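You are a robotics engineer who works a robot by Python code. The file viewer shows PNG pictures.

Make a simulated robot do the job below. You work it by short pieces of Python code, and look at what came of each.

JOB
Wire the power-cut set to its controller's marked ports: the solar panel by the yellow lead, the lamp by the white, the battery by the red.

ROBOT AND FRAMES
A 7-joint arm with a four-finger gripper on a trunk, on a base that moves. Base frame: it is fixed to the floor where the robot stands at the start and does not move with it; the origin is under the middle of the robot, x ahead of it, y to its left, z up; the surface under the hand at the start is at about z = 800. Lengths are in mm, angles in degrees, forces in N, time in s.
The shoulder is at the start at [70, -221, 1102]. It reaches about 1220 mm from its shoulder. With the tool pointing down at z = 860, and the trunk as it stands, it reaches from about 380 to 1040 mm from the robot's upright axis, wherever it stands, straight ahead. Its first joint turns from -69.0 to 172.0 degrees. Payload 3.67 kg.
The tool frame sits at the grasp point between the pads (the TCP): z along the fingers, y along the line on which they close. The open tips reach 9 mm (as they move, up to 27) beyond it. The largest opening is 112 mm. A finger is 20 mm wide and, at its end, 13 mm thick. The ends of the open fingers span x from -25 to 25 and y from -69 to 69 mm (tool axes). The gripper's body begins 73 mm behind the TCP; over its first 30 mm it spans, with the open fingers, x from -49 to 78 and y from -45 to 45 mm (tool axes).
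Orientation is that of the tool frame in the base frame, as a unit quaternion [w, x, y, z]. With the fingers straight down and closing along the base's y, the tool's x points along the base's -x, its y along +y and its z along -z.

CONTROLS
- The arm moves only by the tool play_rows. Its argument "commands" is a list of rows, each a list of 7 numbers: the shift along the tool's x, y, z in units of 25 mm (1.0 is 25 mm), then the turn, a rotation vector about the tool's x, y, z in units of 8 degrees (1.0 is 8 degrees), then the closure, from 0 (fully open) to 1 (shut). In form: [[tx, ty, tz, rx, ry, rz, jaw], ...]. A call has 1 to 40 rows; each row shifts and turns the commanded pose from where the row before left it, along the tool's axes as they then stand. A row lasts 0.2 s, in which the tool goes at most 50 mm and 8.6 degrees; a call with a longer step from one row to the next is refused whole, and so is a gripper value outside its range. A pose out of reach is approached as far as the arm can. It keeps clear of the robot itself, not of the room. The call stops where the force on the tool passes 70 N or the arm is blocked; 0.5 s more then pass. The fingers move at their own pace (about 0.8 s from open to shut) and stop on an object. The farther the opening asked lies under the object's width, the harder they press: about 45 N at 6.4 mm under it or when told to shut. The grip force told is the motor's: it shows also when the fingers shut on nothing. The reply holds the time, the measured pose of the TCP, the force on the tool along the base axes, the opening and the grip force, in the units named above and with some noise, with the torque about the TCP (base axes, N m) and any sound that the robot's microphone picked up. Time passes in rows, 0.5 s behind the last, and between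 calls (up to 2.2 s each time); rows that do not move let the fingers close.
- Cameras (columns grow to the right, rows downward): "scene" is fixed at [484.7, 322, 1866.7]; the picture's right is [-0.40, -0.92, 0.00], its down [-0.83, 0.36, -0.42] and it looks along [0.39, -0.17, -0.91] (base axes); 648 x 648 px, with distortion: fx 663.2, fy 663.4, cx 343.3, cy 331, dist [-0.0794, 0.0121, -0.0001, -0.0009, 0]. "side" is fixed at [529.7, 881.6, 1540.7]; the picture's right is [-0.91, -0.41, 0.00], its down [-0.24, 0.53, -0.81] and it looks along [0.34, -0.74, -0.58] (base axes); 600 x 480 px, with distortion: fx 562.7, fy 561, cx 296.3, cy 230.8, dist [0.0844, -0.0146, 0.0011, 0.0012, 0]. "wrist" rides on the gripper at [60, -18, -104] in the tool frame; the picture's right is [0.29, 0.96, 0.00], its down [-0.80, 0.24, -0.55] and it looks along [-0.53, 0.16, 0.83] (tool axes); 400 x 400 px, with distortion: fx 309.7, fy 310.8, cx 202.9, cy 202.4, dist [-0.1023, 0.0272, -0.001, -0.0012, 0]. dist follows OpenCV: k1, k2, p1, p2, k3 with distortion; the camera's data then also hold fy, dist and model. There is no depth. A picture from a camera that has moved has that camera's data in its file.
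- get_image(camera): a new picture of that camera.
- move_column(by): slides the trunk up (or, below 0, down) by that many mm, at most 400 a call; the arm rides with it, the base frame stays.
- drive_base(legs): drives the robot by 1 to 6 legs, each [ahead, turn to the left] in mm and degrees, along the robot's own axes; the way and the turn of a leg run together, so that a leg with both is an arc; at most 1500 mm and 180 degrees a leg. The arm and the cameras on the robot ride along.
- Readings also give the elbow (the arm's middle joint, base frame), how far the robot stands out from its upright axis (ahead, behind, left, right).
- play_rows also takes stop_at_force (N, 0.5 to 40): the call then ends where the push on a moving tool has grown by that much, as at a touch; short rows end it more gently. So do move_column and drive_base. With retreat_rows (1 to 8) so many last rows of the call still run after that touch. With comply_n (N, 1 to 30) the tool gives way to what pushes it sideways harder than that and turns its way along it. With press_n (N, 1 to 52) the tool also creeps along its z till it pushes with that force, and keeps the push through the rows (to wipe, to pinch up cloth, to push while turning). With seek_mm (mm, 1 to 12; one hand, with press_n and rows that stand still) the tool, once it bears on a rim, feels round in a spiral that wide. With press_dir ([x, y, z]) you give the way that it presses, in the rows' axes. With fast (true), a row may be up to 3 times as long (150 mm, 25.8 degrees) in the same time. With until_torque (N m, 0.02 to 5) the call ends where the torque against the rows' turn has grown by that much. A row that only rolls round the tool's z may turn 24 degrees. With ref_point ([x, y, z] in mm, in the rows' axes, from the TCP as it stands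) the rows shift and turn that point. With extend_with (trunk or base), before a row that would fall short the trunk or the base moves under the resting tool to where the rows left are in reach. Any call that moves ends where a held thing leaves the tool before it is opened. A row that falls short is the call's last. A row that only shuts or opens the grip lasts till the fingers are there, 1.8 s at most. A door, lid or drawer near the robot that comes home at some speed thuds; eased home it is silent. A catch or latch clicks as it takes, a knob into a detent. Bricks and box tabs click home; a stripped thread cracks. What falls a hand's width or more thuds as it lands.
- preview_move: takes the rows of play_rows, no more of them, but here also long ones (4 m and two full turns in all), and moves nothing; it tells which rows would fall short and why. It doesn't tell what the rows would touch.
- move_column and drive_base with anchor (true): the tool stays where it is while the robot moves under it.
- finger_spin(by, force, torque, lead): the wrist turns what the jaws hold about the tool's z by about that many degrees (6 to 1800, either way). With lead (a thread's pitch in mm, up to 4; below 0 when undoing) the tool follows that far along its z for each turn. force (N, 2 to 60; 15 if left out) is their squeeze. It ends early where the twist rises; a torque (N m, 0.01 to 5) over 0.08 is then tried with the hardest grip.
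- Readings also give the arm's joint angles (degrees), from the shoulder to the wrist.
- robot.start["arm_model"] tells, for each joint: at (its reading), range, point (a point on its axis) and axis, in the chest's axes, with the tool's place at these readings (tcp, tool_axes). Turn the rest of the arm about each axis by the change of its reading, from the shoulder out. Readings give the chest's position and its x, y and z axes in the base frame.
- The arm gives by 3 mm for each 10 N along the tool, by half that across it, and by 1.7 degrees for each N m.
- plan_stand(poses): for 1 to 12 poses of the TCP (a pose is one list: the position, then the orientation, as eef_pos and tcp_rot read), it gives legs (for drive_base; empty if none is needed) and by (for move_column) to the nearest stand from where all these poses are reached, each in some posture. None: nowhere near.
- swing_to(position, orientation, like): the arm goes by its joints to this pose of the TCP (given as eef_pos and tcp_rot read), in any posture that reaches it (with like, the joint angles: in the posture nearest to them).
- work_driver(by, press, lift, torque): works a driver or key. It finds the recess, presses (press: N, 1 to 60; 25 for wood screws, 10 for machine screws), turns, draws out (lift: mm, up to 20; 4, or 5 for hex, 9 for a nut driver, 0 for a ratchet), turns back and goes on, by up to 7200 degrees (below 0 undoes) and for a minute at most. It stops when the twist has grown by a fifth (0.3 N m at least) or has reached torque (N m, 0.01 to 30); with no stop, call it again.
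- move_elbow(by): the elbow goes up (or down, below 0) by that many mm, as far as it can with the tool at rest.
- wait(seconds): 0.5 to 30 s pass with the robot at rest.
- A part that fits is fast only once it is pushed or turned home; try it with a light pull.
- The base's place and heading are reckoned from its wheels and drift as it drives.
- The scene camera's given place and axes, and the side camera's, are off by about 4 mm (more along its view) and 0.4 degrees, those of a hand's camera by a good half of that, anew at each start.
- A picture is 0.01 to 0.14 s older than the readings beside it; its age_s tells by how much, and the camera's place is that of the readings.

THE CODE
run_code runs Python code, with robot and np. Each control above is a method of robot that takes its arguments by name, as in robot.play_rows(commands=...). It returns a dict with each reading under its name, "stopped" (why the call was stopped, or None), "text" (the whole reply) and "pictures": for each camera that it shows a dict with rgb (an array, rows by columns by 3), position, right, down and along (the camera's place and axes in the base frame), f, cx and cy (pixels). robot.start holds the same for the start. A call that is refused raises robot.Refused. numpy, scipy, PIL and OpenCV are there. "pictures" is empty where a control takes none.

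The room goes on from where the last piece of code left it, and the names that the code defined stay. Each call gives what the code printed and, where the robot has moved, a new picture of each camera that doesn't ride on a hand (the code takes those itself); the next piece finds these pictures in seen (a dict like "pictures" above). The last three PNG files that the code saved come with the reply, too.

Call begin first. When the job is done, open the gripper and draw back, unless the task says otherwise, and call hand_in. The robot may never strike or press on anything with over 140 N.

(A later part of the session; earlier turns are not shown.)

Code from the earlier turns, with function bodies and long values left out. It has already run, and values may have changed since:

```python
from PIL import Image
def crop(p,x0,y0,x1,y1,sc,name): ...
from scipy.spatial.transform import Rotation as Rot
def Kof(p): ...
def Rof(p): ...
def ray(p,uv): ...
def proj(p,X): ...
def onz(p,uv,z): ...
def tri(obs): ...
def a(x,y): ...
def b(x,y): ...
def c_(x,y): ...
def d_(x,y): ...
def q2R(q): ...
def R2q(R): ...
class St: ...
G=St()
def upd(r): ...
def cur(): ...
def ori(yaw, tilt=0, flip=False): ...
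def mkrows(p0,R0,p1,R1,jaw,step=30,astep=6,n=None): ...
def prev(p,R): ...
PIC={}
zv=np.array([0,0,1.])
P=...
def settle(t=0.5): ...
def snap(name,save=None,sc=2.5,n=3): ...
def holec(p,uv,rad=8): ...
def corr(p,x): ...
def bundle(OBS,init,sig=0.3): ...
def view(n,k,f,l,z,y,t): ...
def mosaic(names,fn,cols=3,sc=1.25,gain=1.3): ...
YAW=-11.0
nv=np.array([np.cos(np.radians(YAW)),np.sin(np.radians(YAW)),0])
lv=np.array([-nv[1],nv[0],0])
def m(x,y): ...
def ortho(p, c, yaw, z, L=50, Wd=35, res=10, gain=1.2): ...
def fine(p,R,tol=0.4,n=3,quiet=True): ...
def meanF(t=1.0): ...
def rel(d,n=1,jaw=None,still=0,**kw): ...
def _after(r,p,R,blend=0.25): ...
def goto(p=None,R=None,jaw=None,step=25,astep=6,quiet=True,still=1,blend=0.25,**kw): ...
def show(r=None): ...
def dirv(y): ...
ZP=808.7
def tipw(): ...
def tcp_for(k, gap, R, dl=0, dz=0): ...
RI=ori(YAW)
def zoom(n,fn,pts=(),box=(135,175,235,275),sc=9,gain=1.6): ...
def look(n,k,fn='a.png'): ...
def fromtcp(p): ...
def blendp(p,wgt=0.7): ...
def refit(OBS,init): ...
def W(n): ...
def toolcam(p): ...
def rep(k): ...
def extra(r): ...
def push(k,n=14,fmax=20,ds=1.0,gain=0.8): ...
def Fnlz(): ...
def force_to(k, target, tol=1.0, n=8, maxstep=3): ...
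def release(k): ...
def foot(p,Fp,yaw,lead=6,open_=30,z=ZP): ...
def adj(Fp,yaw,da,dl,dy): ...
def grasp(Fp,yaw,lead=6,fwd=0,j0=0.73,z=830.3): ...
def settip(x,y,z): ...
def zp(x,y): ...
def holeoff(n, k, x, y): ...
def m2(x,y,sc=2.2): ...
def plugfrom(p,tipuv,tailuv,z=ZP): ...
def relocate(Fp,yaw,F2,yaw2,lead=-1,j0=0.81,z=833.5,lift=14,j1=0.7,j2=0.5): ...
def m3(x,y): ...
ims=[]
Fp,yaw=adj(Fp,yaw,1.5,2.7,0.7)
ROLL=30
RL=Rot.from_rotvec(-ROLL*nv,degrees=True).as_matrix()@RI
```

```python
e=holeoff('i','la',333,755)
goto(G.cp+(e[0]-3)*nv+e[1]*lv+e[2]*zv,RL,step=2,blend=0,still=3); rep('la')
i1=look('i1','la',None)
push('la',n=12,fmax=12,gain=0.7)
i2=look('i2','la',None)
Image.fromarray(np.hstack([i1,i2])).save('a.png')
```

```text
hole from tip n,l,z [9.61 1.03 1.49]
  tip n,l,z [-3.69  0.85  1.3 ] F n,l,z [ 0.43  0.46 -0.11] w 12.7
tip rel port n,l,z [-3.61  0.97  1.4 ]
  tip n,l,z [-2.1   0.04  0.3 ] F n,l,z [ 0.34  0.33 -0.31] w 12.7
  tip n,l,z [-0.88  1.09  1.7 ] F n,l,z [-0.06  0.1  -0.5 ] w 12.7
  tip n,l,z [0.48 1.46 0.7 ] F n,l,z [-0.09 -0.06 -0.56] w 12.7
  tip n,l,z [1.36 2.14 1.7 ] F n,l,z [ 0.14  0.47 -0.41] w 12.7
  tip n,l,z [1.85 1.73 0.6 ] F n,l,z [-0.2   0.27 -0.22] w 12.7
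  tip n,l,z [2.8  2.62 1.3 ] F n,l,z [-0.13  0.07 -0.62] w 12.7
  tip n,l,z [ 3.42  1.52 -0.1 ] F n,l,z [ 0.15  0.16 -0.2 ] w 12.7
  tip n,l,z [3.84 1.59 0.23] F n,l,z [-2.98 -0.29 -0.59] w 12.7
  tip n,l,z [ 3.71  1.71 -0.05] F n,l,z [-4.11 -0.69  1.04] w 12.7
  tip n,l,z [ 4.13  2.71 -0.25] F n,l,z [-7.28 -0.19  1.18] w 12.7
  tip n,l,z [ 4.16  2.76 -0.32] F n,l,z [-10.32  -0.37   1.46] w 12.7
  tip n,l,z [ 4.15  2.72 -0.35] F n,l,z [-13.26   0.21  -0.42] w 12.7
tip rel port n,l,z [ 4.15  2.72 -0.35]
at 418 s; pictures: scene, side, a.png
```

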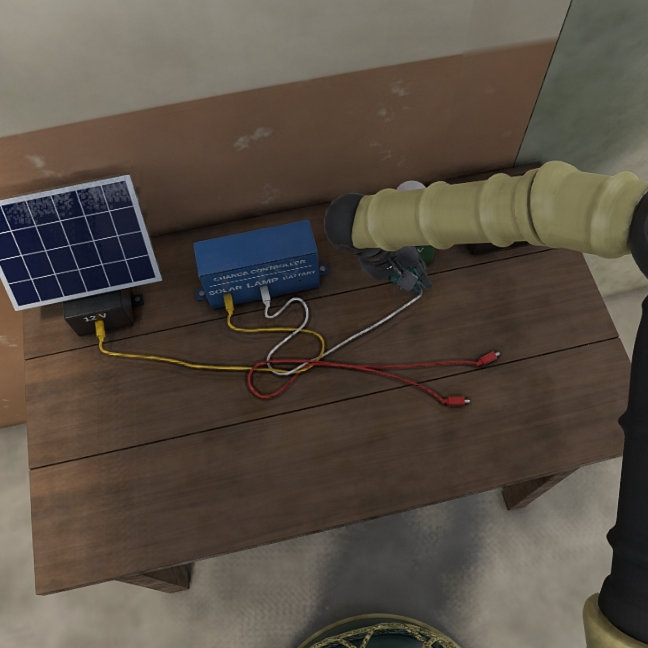

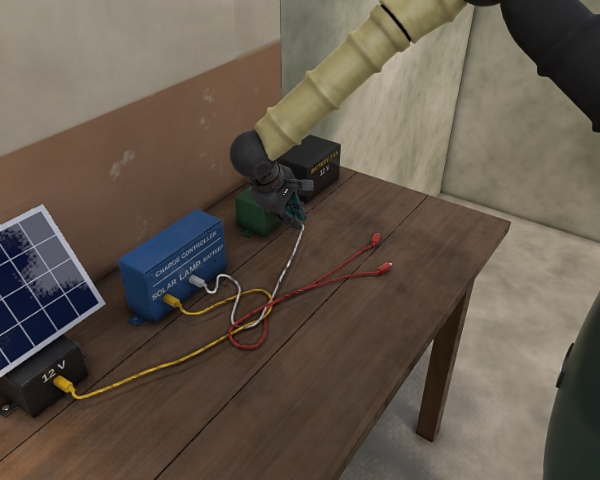

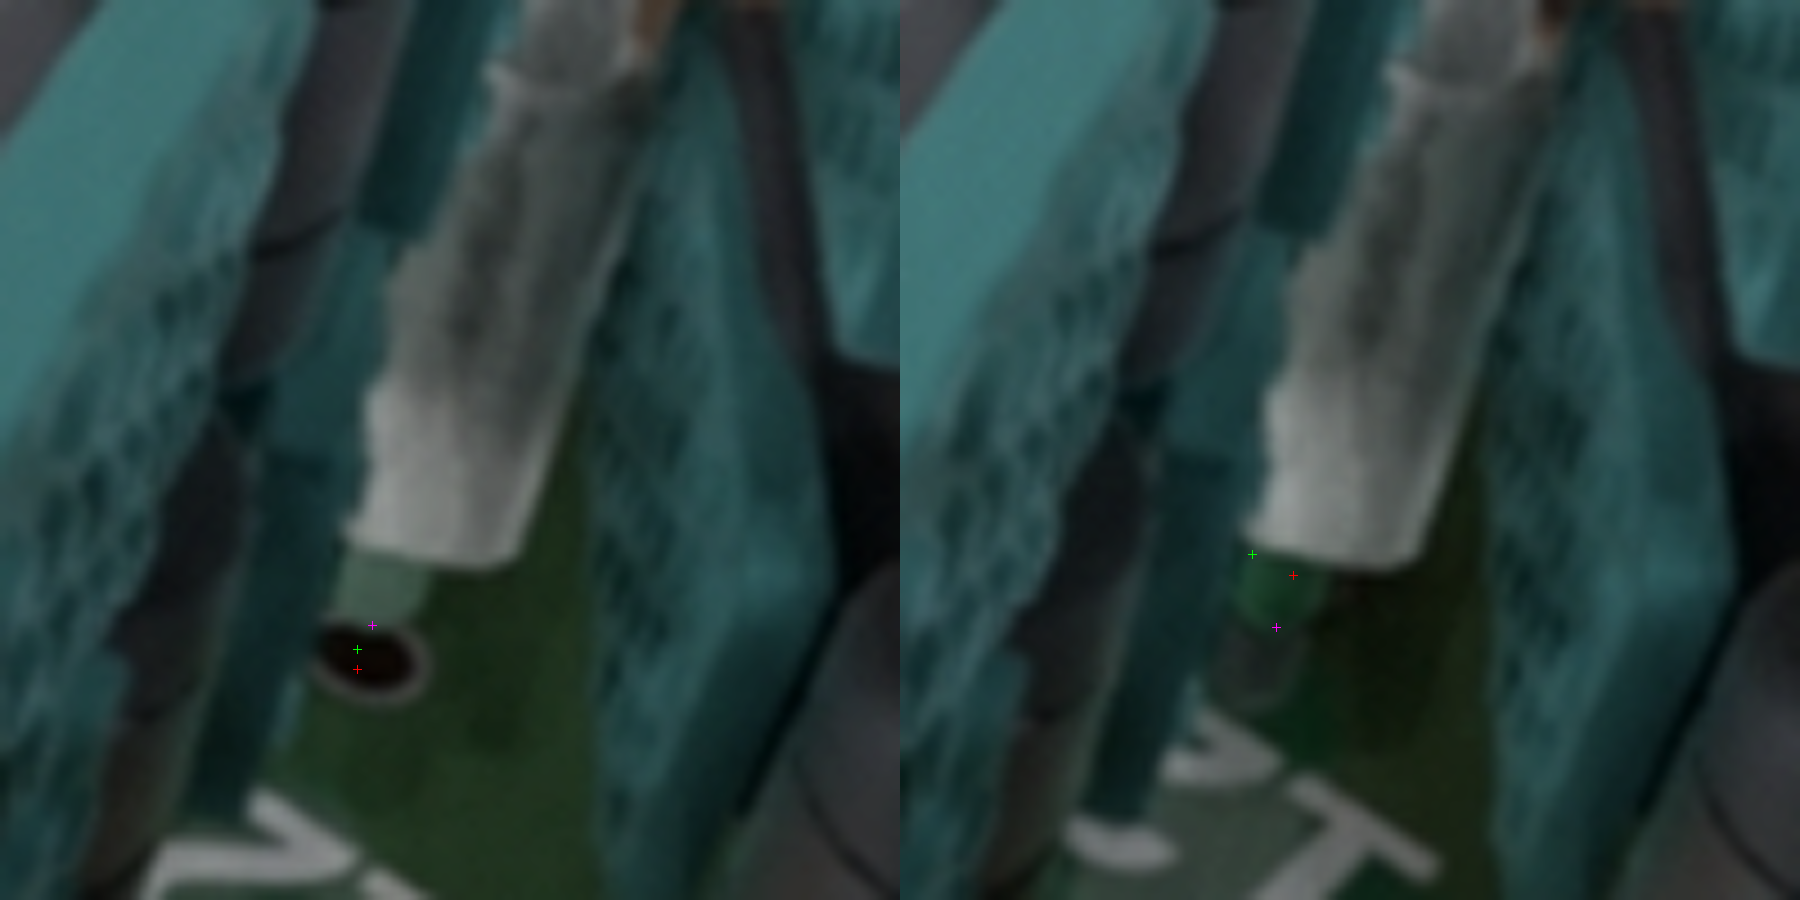

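```python
force_to('la',-1.5,tol=1.2); 
goto(G.cp-7*nv,step=2,blend=0,still=3); rep('la')
# put the error half on the face, half on the tip
settip(382,587,20.5); P['la']=P['la']+1.7*nv
look('i3','la')
```

```text
tip n,l,z [3.86 2.38 0.31] F n,l,z [-2.61  0.17 -0.47] w 12.7
  tip n,l,z [-2.4   0.78  0.  ] F n,l,z [-0.06  0.05  0.17] w 12.7
Ft [-38.28   1.24  20.5 ]
tip rel port n,l,z [-5.97  1.66  2.16]
at 422 s; pictures: scene, side, a.png
```

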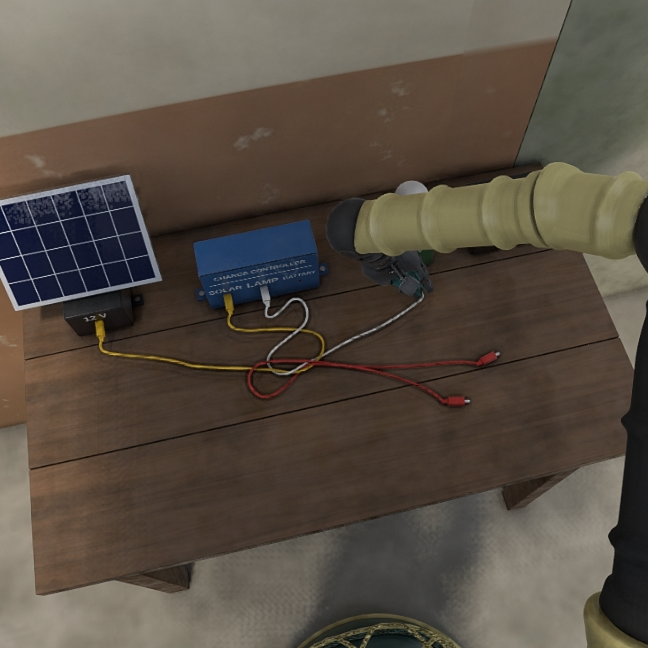

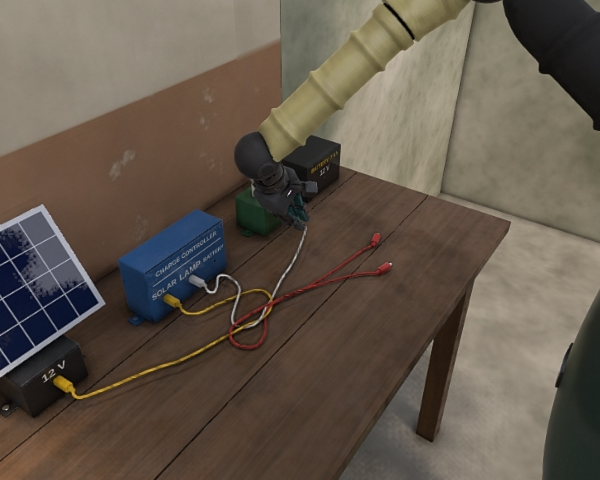

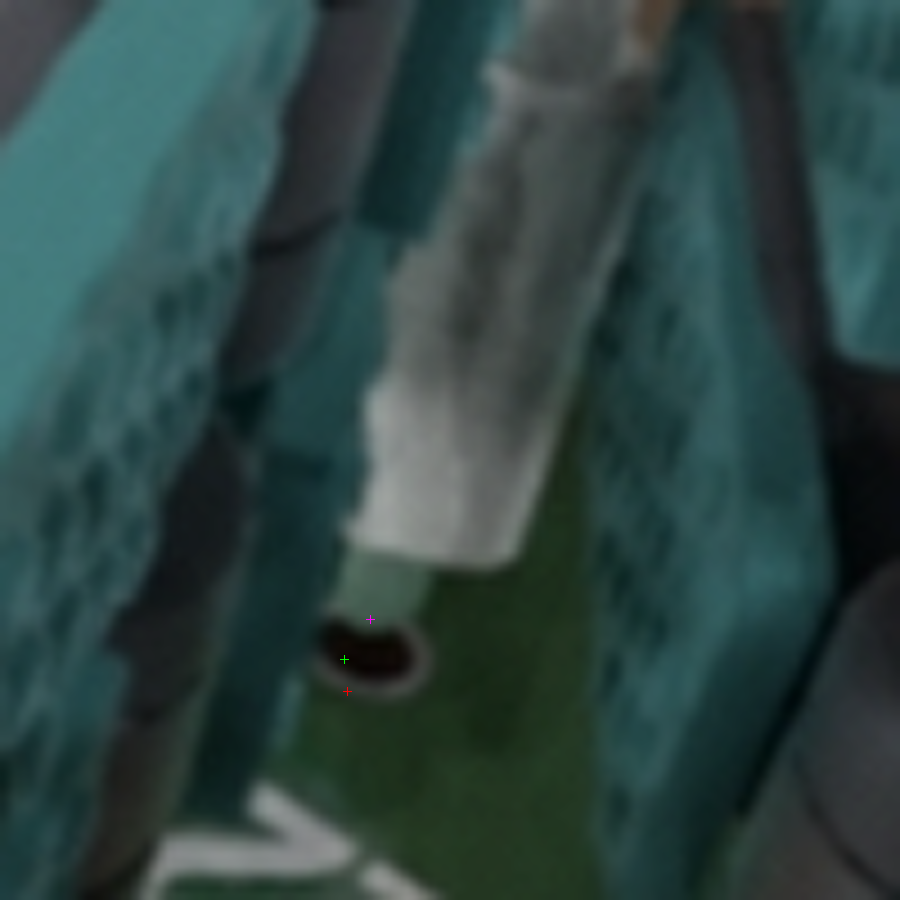

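```python
e=holeoff('i3','la',370,650)
goto(G.cp+e[1]*lv+e[2]*zv,step=2,blend=0,still=3); i1=look('i1','la',None)
goto(G.cp+3*nv,step=1,blend=0,still=3); rep('la')
push('la',n=9,fmax=8,gain=0.7)
i2=look('i2','la',None)
Image.fromarray(np.hstack([i1,i2])).save('a.png')
```

```text
hole from tip n,l,z [ 5.97 -1.14 -4.21]
tip rel port n,l,z [-6.7   1.22 -0.44]
  tip n,l,z [-3.46  1.84 -1.24] F n,l,z [ 0.2  -0.26 -0.26] w 12.7
  tip n,l,z [-2.03  1.31 -2.34] F n,l,z [ 0.11  0.41 -0.17] w 12.7
  tip n,l,z [-0.69  2.28 -1.54] F n,l,z [ 0.14  0.08 -0.16] w 12.7
  tip n,l,z [ 0.34  3.02 -2.1 ] F n,l,z [-0.13  0.07 -0.15] w 12.7
  tip n,l,z [-0.08  1.08 -1.08] F n,l,z [-0.72  0.36  0.96] w 12.7
  tip n,l,z [ 1.51  0.14 -1.73] F n,l,z [-2.02 -0.84 -1.07] w 12.7
  tip n,l,z [ 2.05  0.54 -0.37] F n,l,z [-3.13 -1.28  0.51] w 12.7
  tip n,l,z [ 2.66  1.06 -2.07] F n,l,z [-4.69 -1.16  0.67] w 12.7
  tip n,l,z [ 2.66  1.06 -2.07] F n,l,z [-4.7  -0.89  0.61] w 12.7
  tip n,l,z [ 3.11  1.14 -2.02] F n,l,z [-6.02  0.67  0.54] w 12.7
tip rel port n,l,z [ 3.11  1.14 -2.02]
at 434 s; pictures: scene, side, a.png
```

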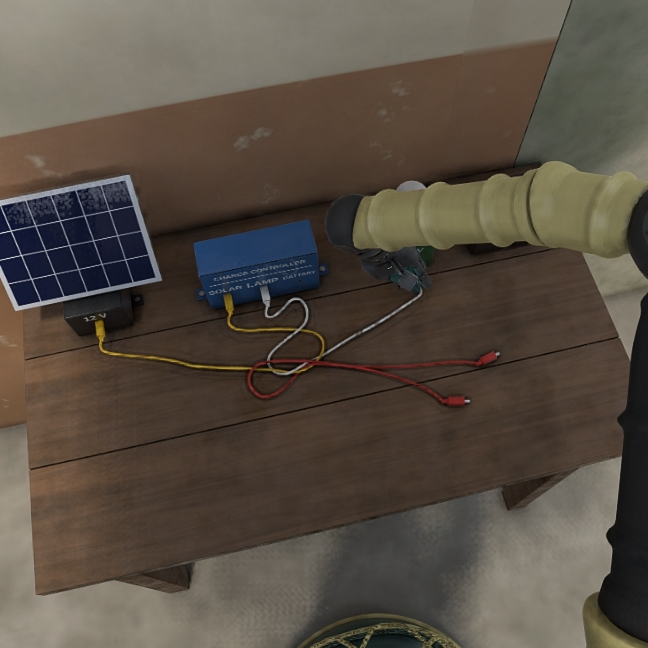

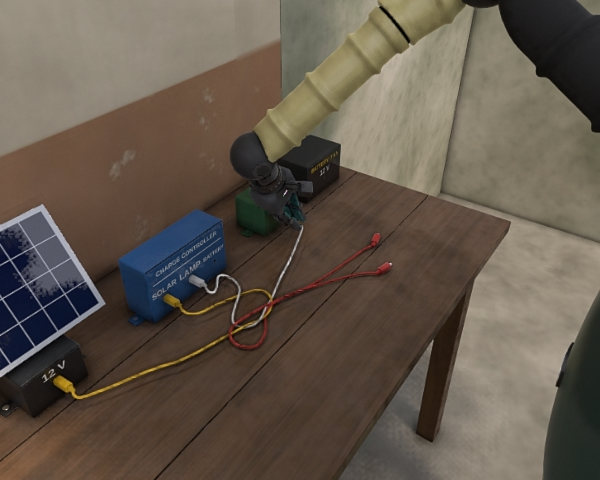

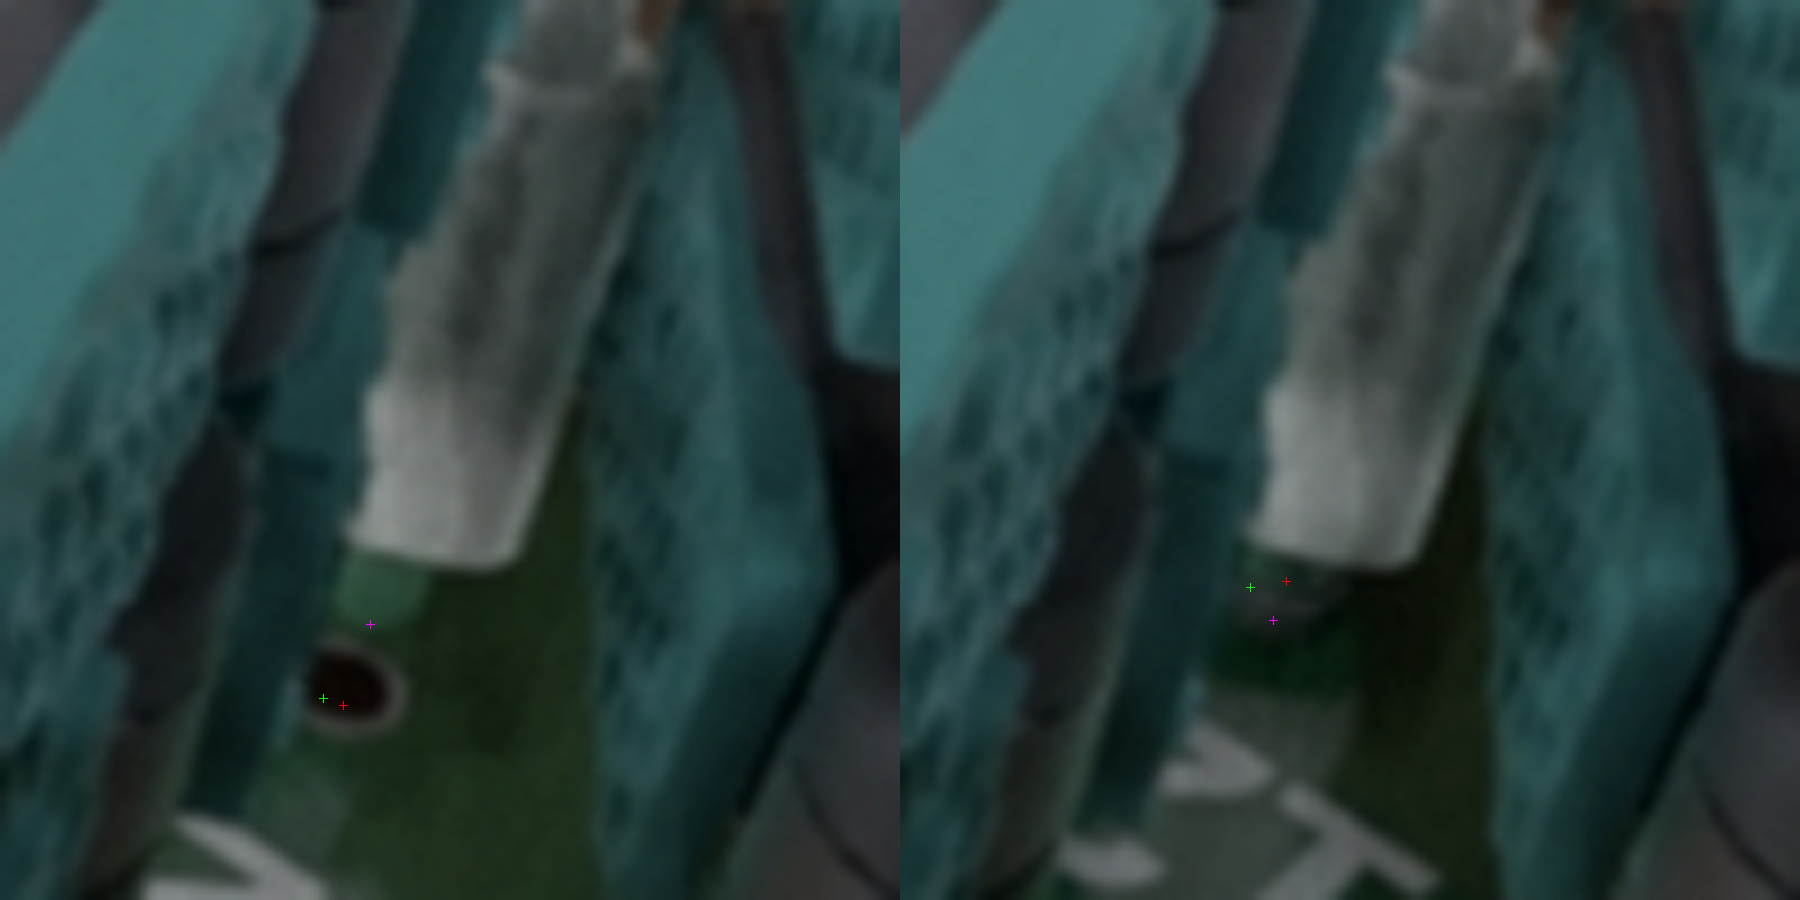

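```python
push('la',n=16,fmax=19,gain=0.7)
look('i2','la')
```

```text
tip n,l,z [ 5.81  2.05 -0.68] F n,l,z [-8.33  0.39  0.49] w 12.7
  tip n,l,z [ 6.14  2.24 -0.66] F n,l,z [-9.83  1.41  0.24] w 12.7
  tip n,l,z [ 4.71  1.22 -2.38] F n,l,z [-11.69   0.58   0.35] w 12.7
  tip n,l,z [ 7.46  0.92 -1.73] F n,l,z [-9.21  0.27 -1.56] w 12.7
  tip n,l,z [ 8.47  0.96 -1.09] F n,l,z [-9.73  0.08 -0.12] w 12.7
     ['heard: snap']
  tip n,l,z [ 9.56  1.86 -1.02] F n,l,z [-10.34   1.14   0.2 ] w 12.7
  tip n,l,z [ 9.64  1.93 -0.99] F n,l,z [-12.35   0.43   0.06] w 12.7
  tip n,l,z [ 9.69  1.83 -0.95] F n,l,z [-15.43   0.15   0.69] w 12.7
  tip n,l,z [ 9.67  1.8  -1.01] F n,l,z [-17.77   0.18   0.72] w 12.7
  tip n,l,z [ 9.74  1.88 -1.02] F n,l,z [-21.08   0.66   1.02] w 12.7
force limit
tip rel port n,l,z [ 9.74  1.88 -1.02]
at 443 s; pictures: scene, side, a.png
```

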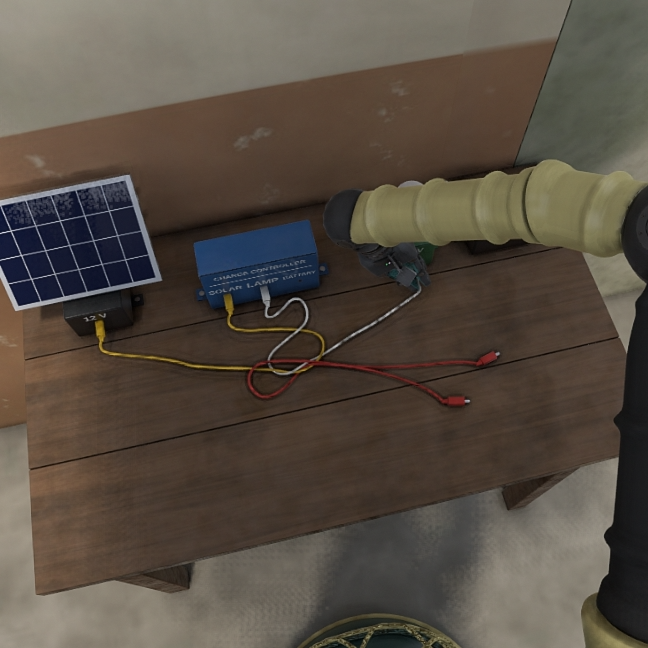

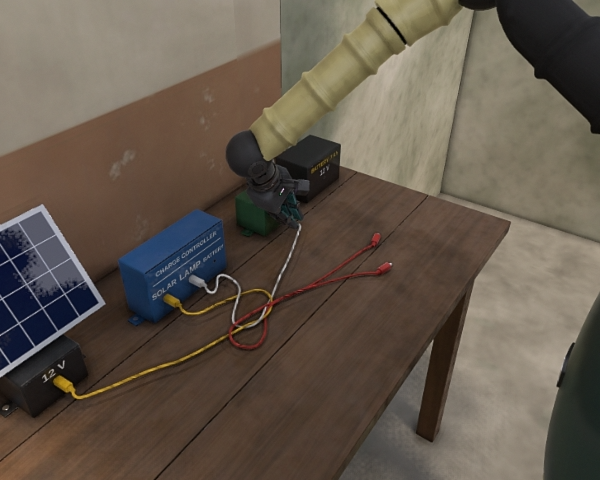

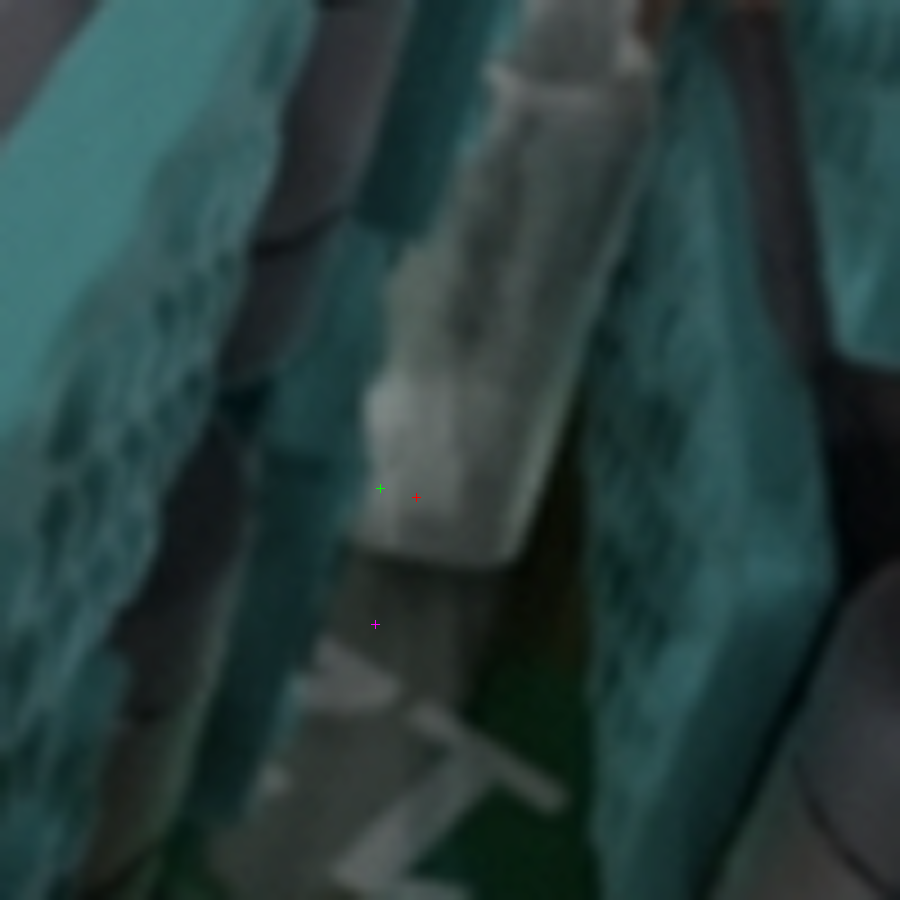

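```python
force_to('la',3)
force_to('la',-14,tol=2)
force_to('la',-1)
for j in (0.87,0.8,0.75): r=goto(jaw=j,still=2,blend=0); print(r['grip_width'],r.get('mean force'),extra(r))
goto(G.cp-25*RL[:,2]-3*nv,step=4,stop_at_force=3)
goto(G.cp-45*nv+15*zv,step=8,stop_at_force=3)
goto(P['la']-100*nv+70*zv,RI,jaw=0.2,step=15); snap('o4')
goto([890,170,950],ori(YAW),jaw=0); snap('t0')
goto([850,170,910],ori(60),jaw=0); snap('t1')
mosaic(['o4','t0','t1'],'a.png',3,1.6,1.2)
```

```text
tip n,l,z [ 9.47  2.   -0.97] F n,l,z [ 2.14 -0.37  0.48] w 12.7
  tip n,l,z [ 9.59  1.81 -0.95] F n,l,z [-13.82   0.22   1.26] w 12.7
  tip n,l,z [ 9.6   1.88 -0.78] F n,l,z [-1.84 -0.82  0.19] w 12.7
14.7 [-0.19, -0.16, 0.2] []
22.7 [0.48, 0.2, -0.03] []
27.8 [2.08, -0.86, 0.51] []
t 457.7 pos [964.1, -29.7, 871.9] F [2.6, -1.4, 0.1] T [-0.06, -0.12, 0.02] w 27.8 gf 0.1
    ["stopped in row 5: the force on the tool changed by as much as was asked; the commanded pose now lies on the row's line, as far along as the tool got"]
    err [ 4.77 -9.45 -8.83] [-0.2  -0.95  0.38]
t 458.6 pos [962.7, -27.7, 871.6] F [-0.5, -0.6, 0.4] T [0.0, 0.0, 0.04] w 27.8 gf 0.2
    ["stopped in row 1: the force on the tool changed by as much as was asked; the commanded pose now lies on the row's line, as far along as the tool got"]
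    err [ 42.77  -6.59 -15.3 ] [-0.01 -0.11  0.03]
at 467 s; pictures: scene, side, a.png
```

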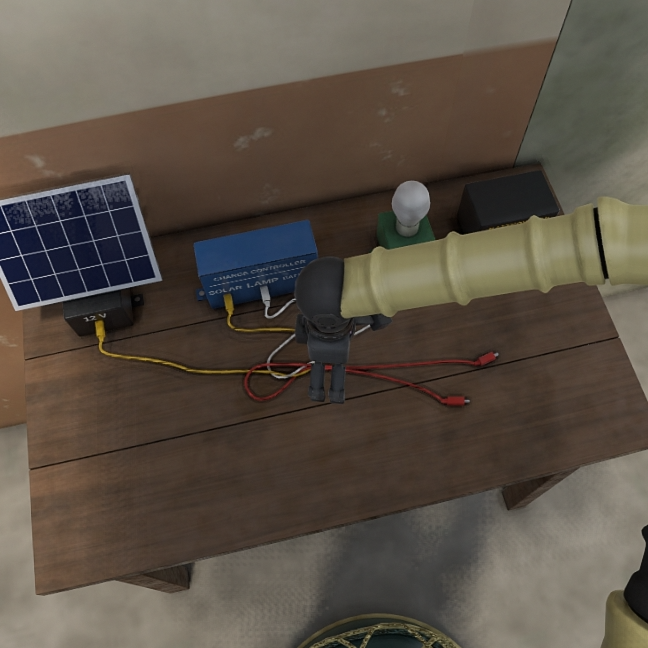

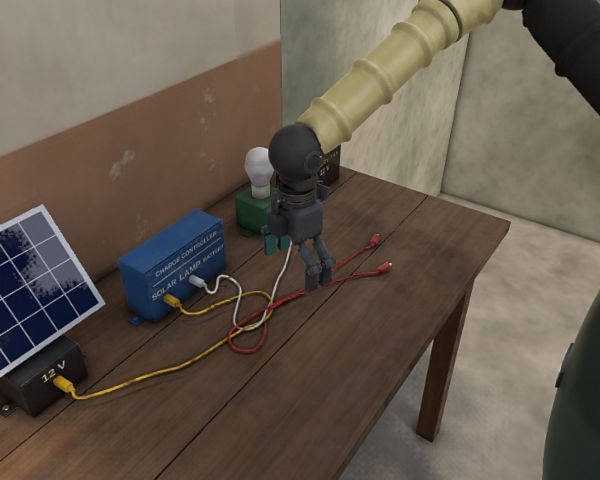

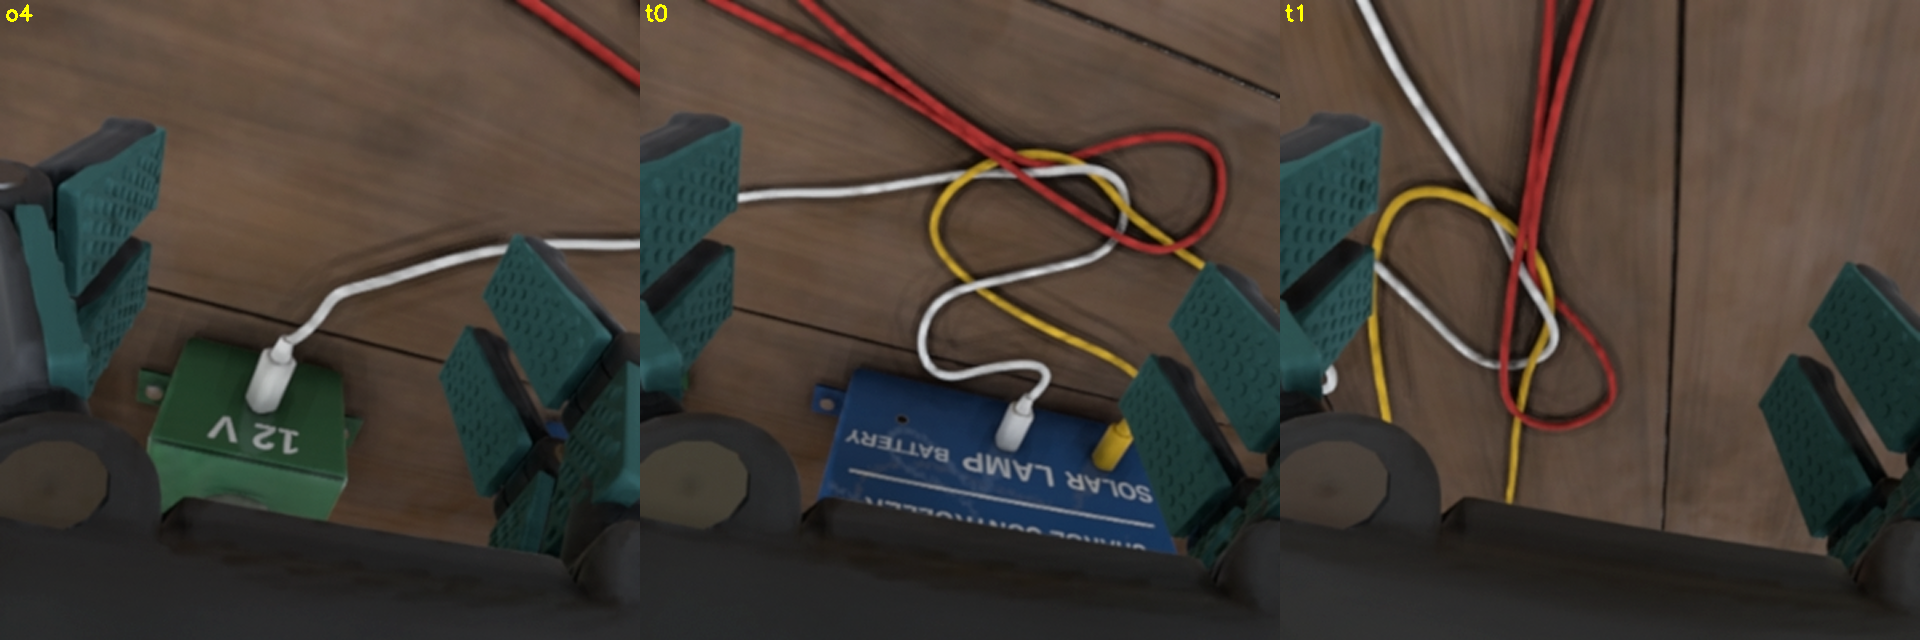

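```python
Fp,yaw=np.array([781,-108,ZP]),-82
goto([800,0,900],ori(-60),jaw=0.3)
goto([*(Fp-31*dirv(yaw))[:2],860],ori(yaw),jaw=0.3)
snap('h'); Image.fromarray(foot(W('h'),Fp,yaw,lead=5,open_=38)).save('b.png'); crop(PIC['h'],0,0,400,400,2,'c.png')
```

```text
at 474 s; pictures: scene, side, b.png, c.png
```

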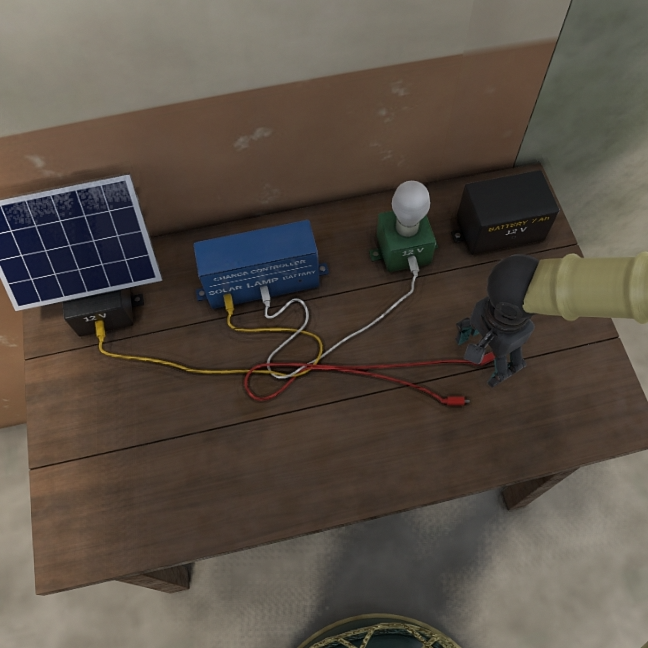

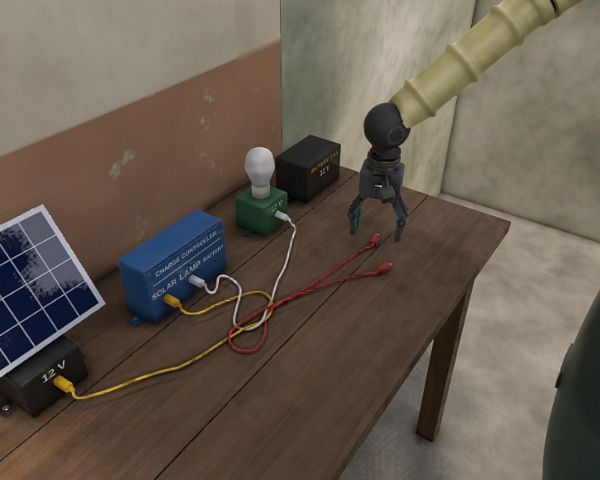

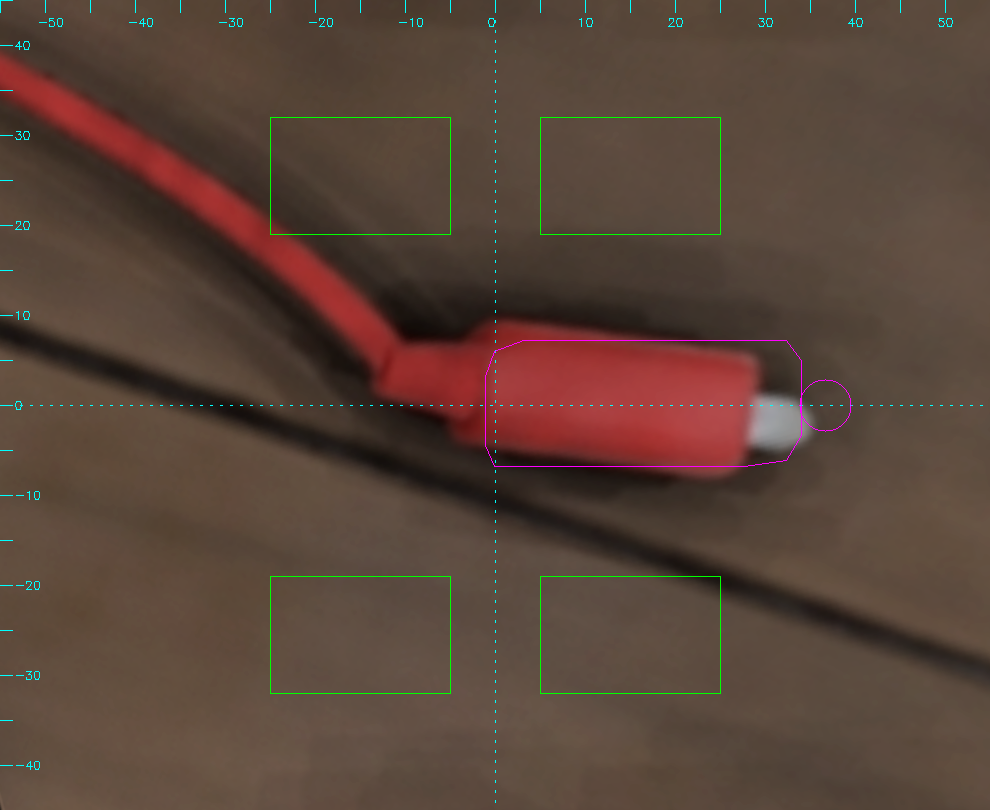

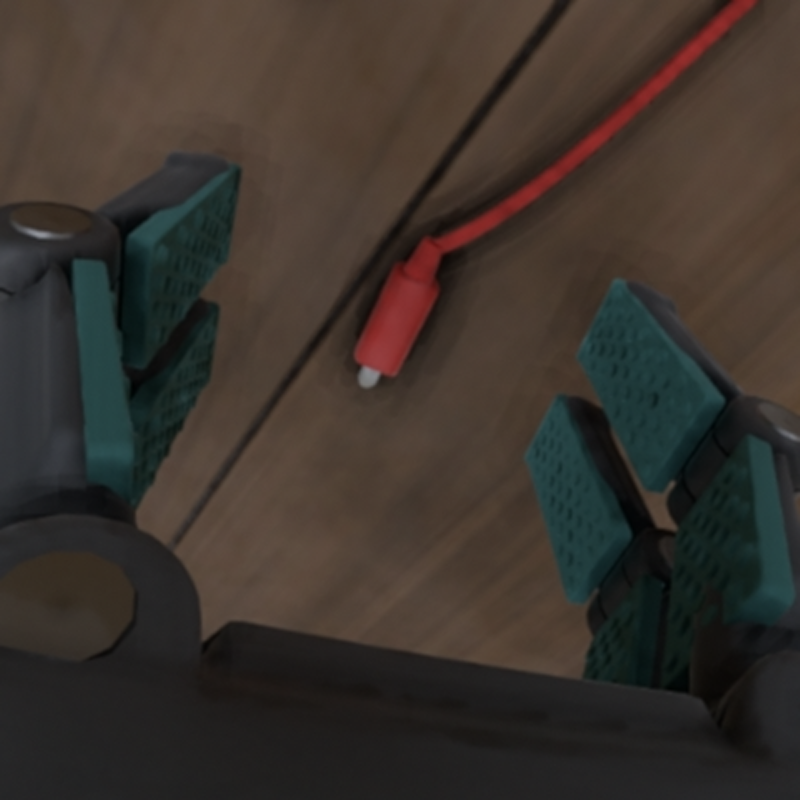

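```python
Fp,yaw=adj(Fp,yaw,-4.7,-1.2,-7.7)
def grasp(Fp,yaw,lead=6,j0=0.73,z=830.0):
    R=ori(yaw); g=np.r_[(Fp-(25+lead)*dirv(yaw))[:2],z]
    goto(g+[0,0,20],R,jaw=j0,still=3)
    r=goto(g-[0,0,0.8],R,step=3,stop_at_force=4)
    snap('pre'); show()
    for j in (0.72,0.78,0.83): 
        if j>j0+0.03: goto(jaw=j,blend=0)
    goto(g+[0,0,0.4],R,jaw=0.865,still=3,blend=0); snap('near'); show()
    goto(jaw=1.0,still=3,blend=0); snap('grip'); show()
    p0,R0=cur(); G.Ft=R0.T@(Fp-(p0+G.cp)/2); print('F in tool',G.Ft)
    goto(G.cp+[0,0,12],step=4); snap('lift'); show()
    mosaic(['pre','near','lift'],'a.png',3,1.5,1.3)
    Image.fromarray(np.hstack([zoom('near',None),zoom('lift',None)])).save('b.png')
grasp(Fp,yaw,lead=4,j0=0.66)
```

```text
t 477.1 pos [778.6, -74.0, 827.7] F [-0.5, 1.1, 0.5] T [0.01, -0.02, -0.02] w 38.0 gf 0.0
    ['mean force: [-0.05, 0.05, 0.3]']
t 480.9 pos [779.0, -75.4, 827.8] F [-1.0, 0.3, 0.3] T [0.01, -0.03, -0.02] w 15.2 gf 1.1
    ['mean force: [0.03, -0.24, 0.1]']
t 482.7 pos [778.7, -75.3, 828.2] F [0.0, 0.8, -0.4] T [-0.02, 0.01, 0.04] w 13.1 gf 44.3
    ['mean force: [-0.19, -0.03, 0.0]']
F in tool [-28.55   0.3   20.68]
t 484.3 pos [779.3, -74.3, 842.3] F [-1.1, 0.1, -0.5] T [-0.02, -0.02, 0.0] w 13.1 gf 43.8
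    ['mean force: [0.25, -0.27, -0.17]']
at 484 s; pictures: scene, side, a.png, b.png
```

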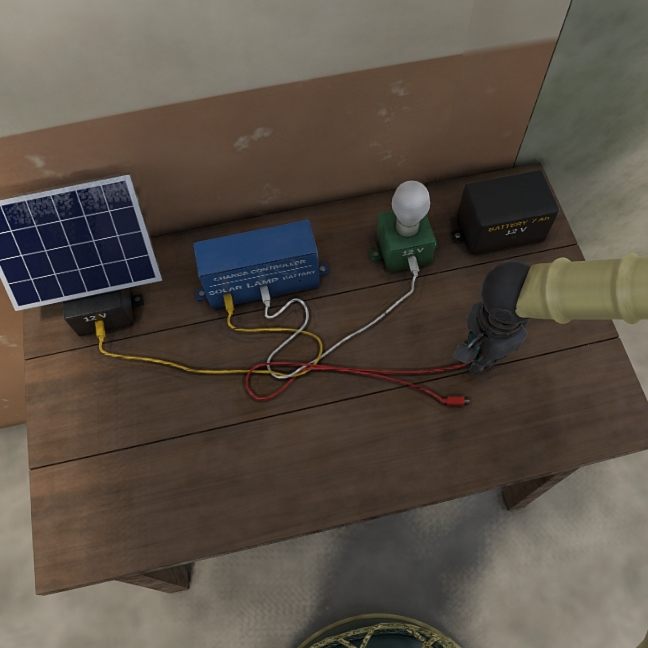

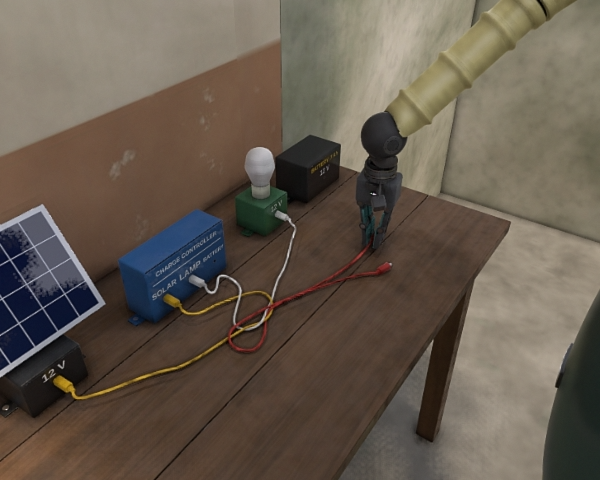

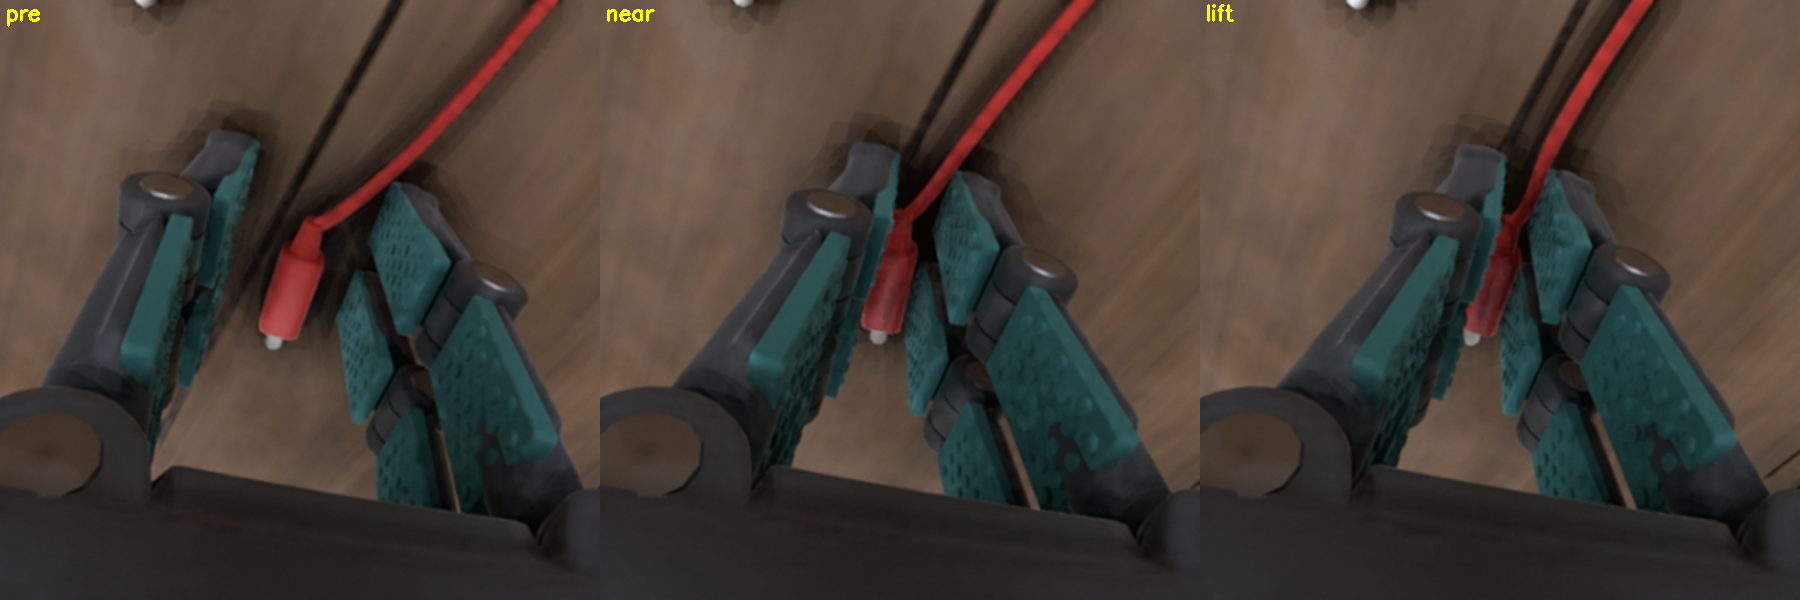

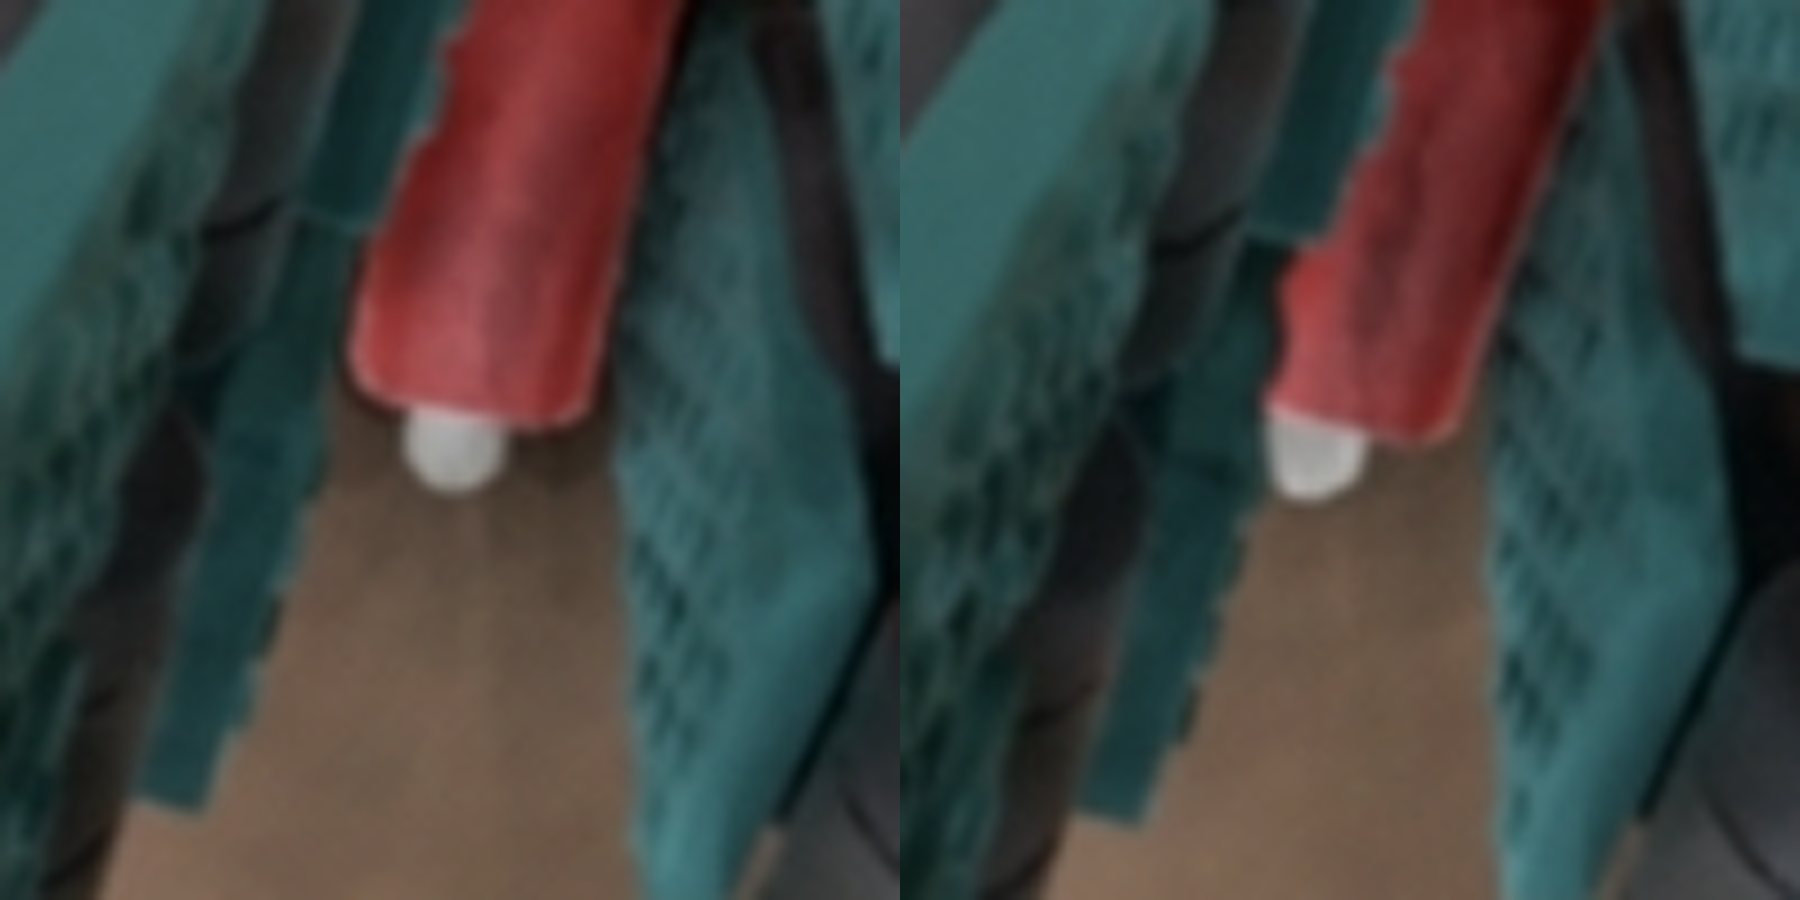

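```python
settip(413,456,22.0)
goto([850,-10,895],ori(-55),step=10,astep=4,stop_at_force=3)
goto([945,115,895],ori(-20),step=10,astep=4,stop_at_force=3,quiet=False)
snap('c',save='a.png',sc=2)
```

```text
Ft [-29.62   0.78  22.  ]
t 496.1 pos [943.4, 114.6, 894.7] F [0.1, -1.0, 0.3] T [0.05, 0.01, 0.01] w 13.1 gf 43.6
    err [-1.6 -0.4 -0.3] [0.   0.   0.08]
at 497 s; pictures: scene, side, a.png
```

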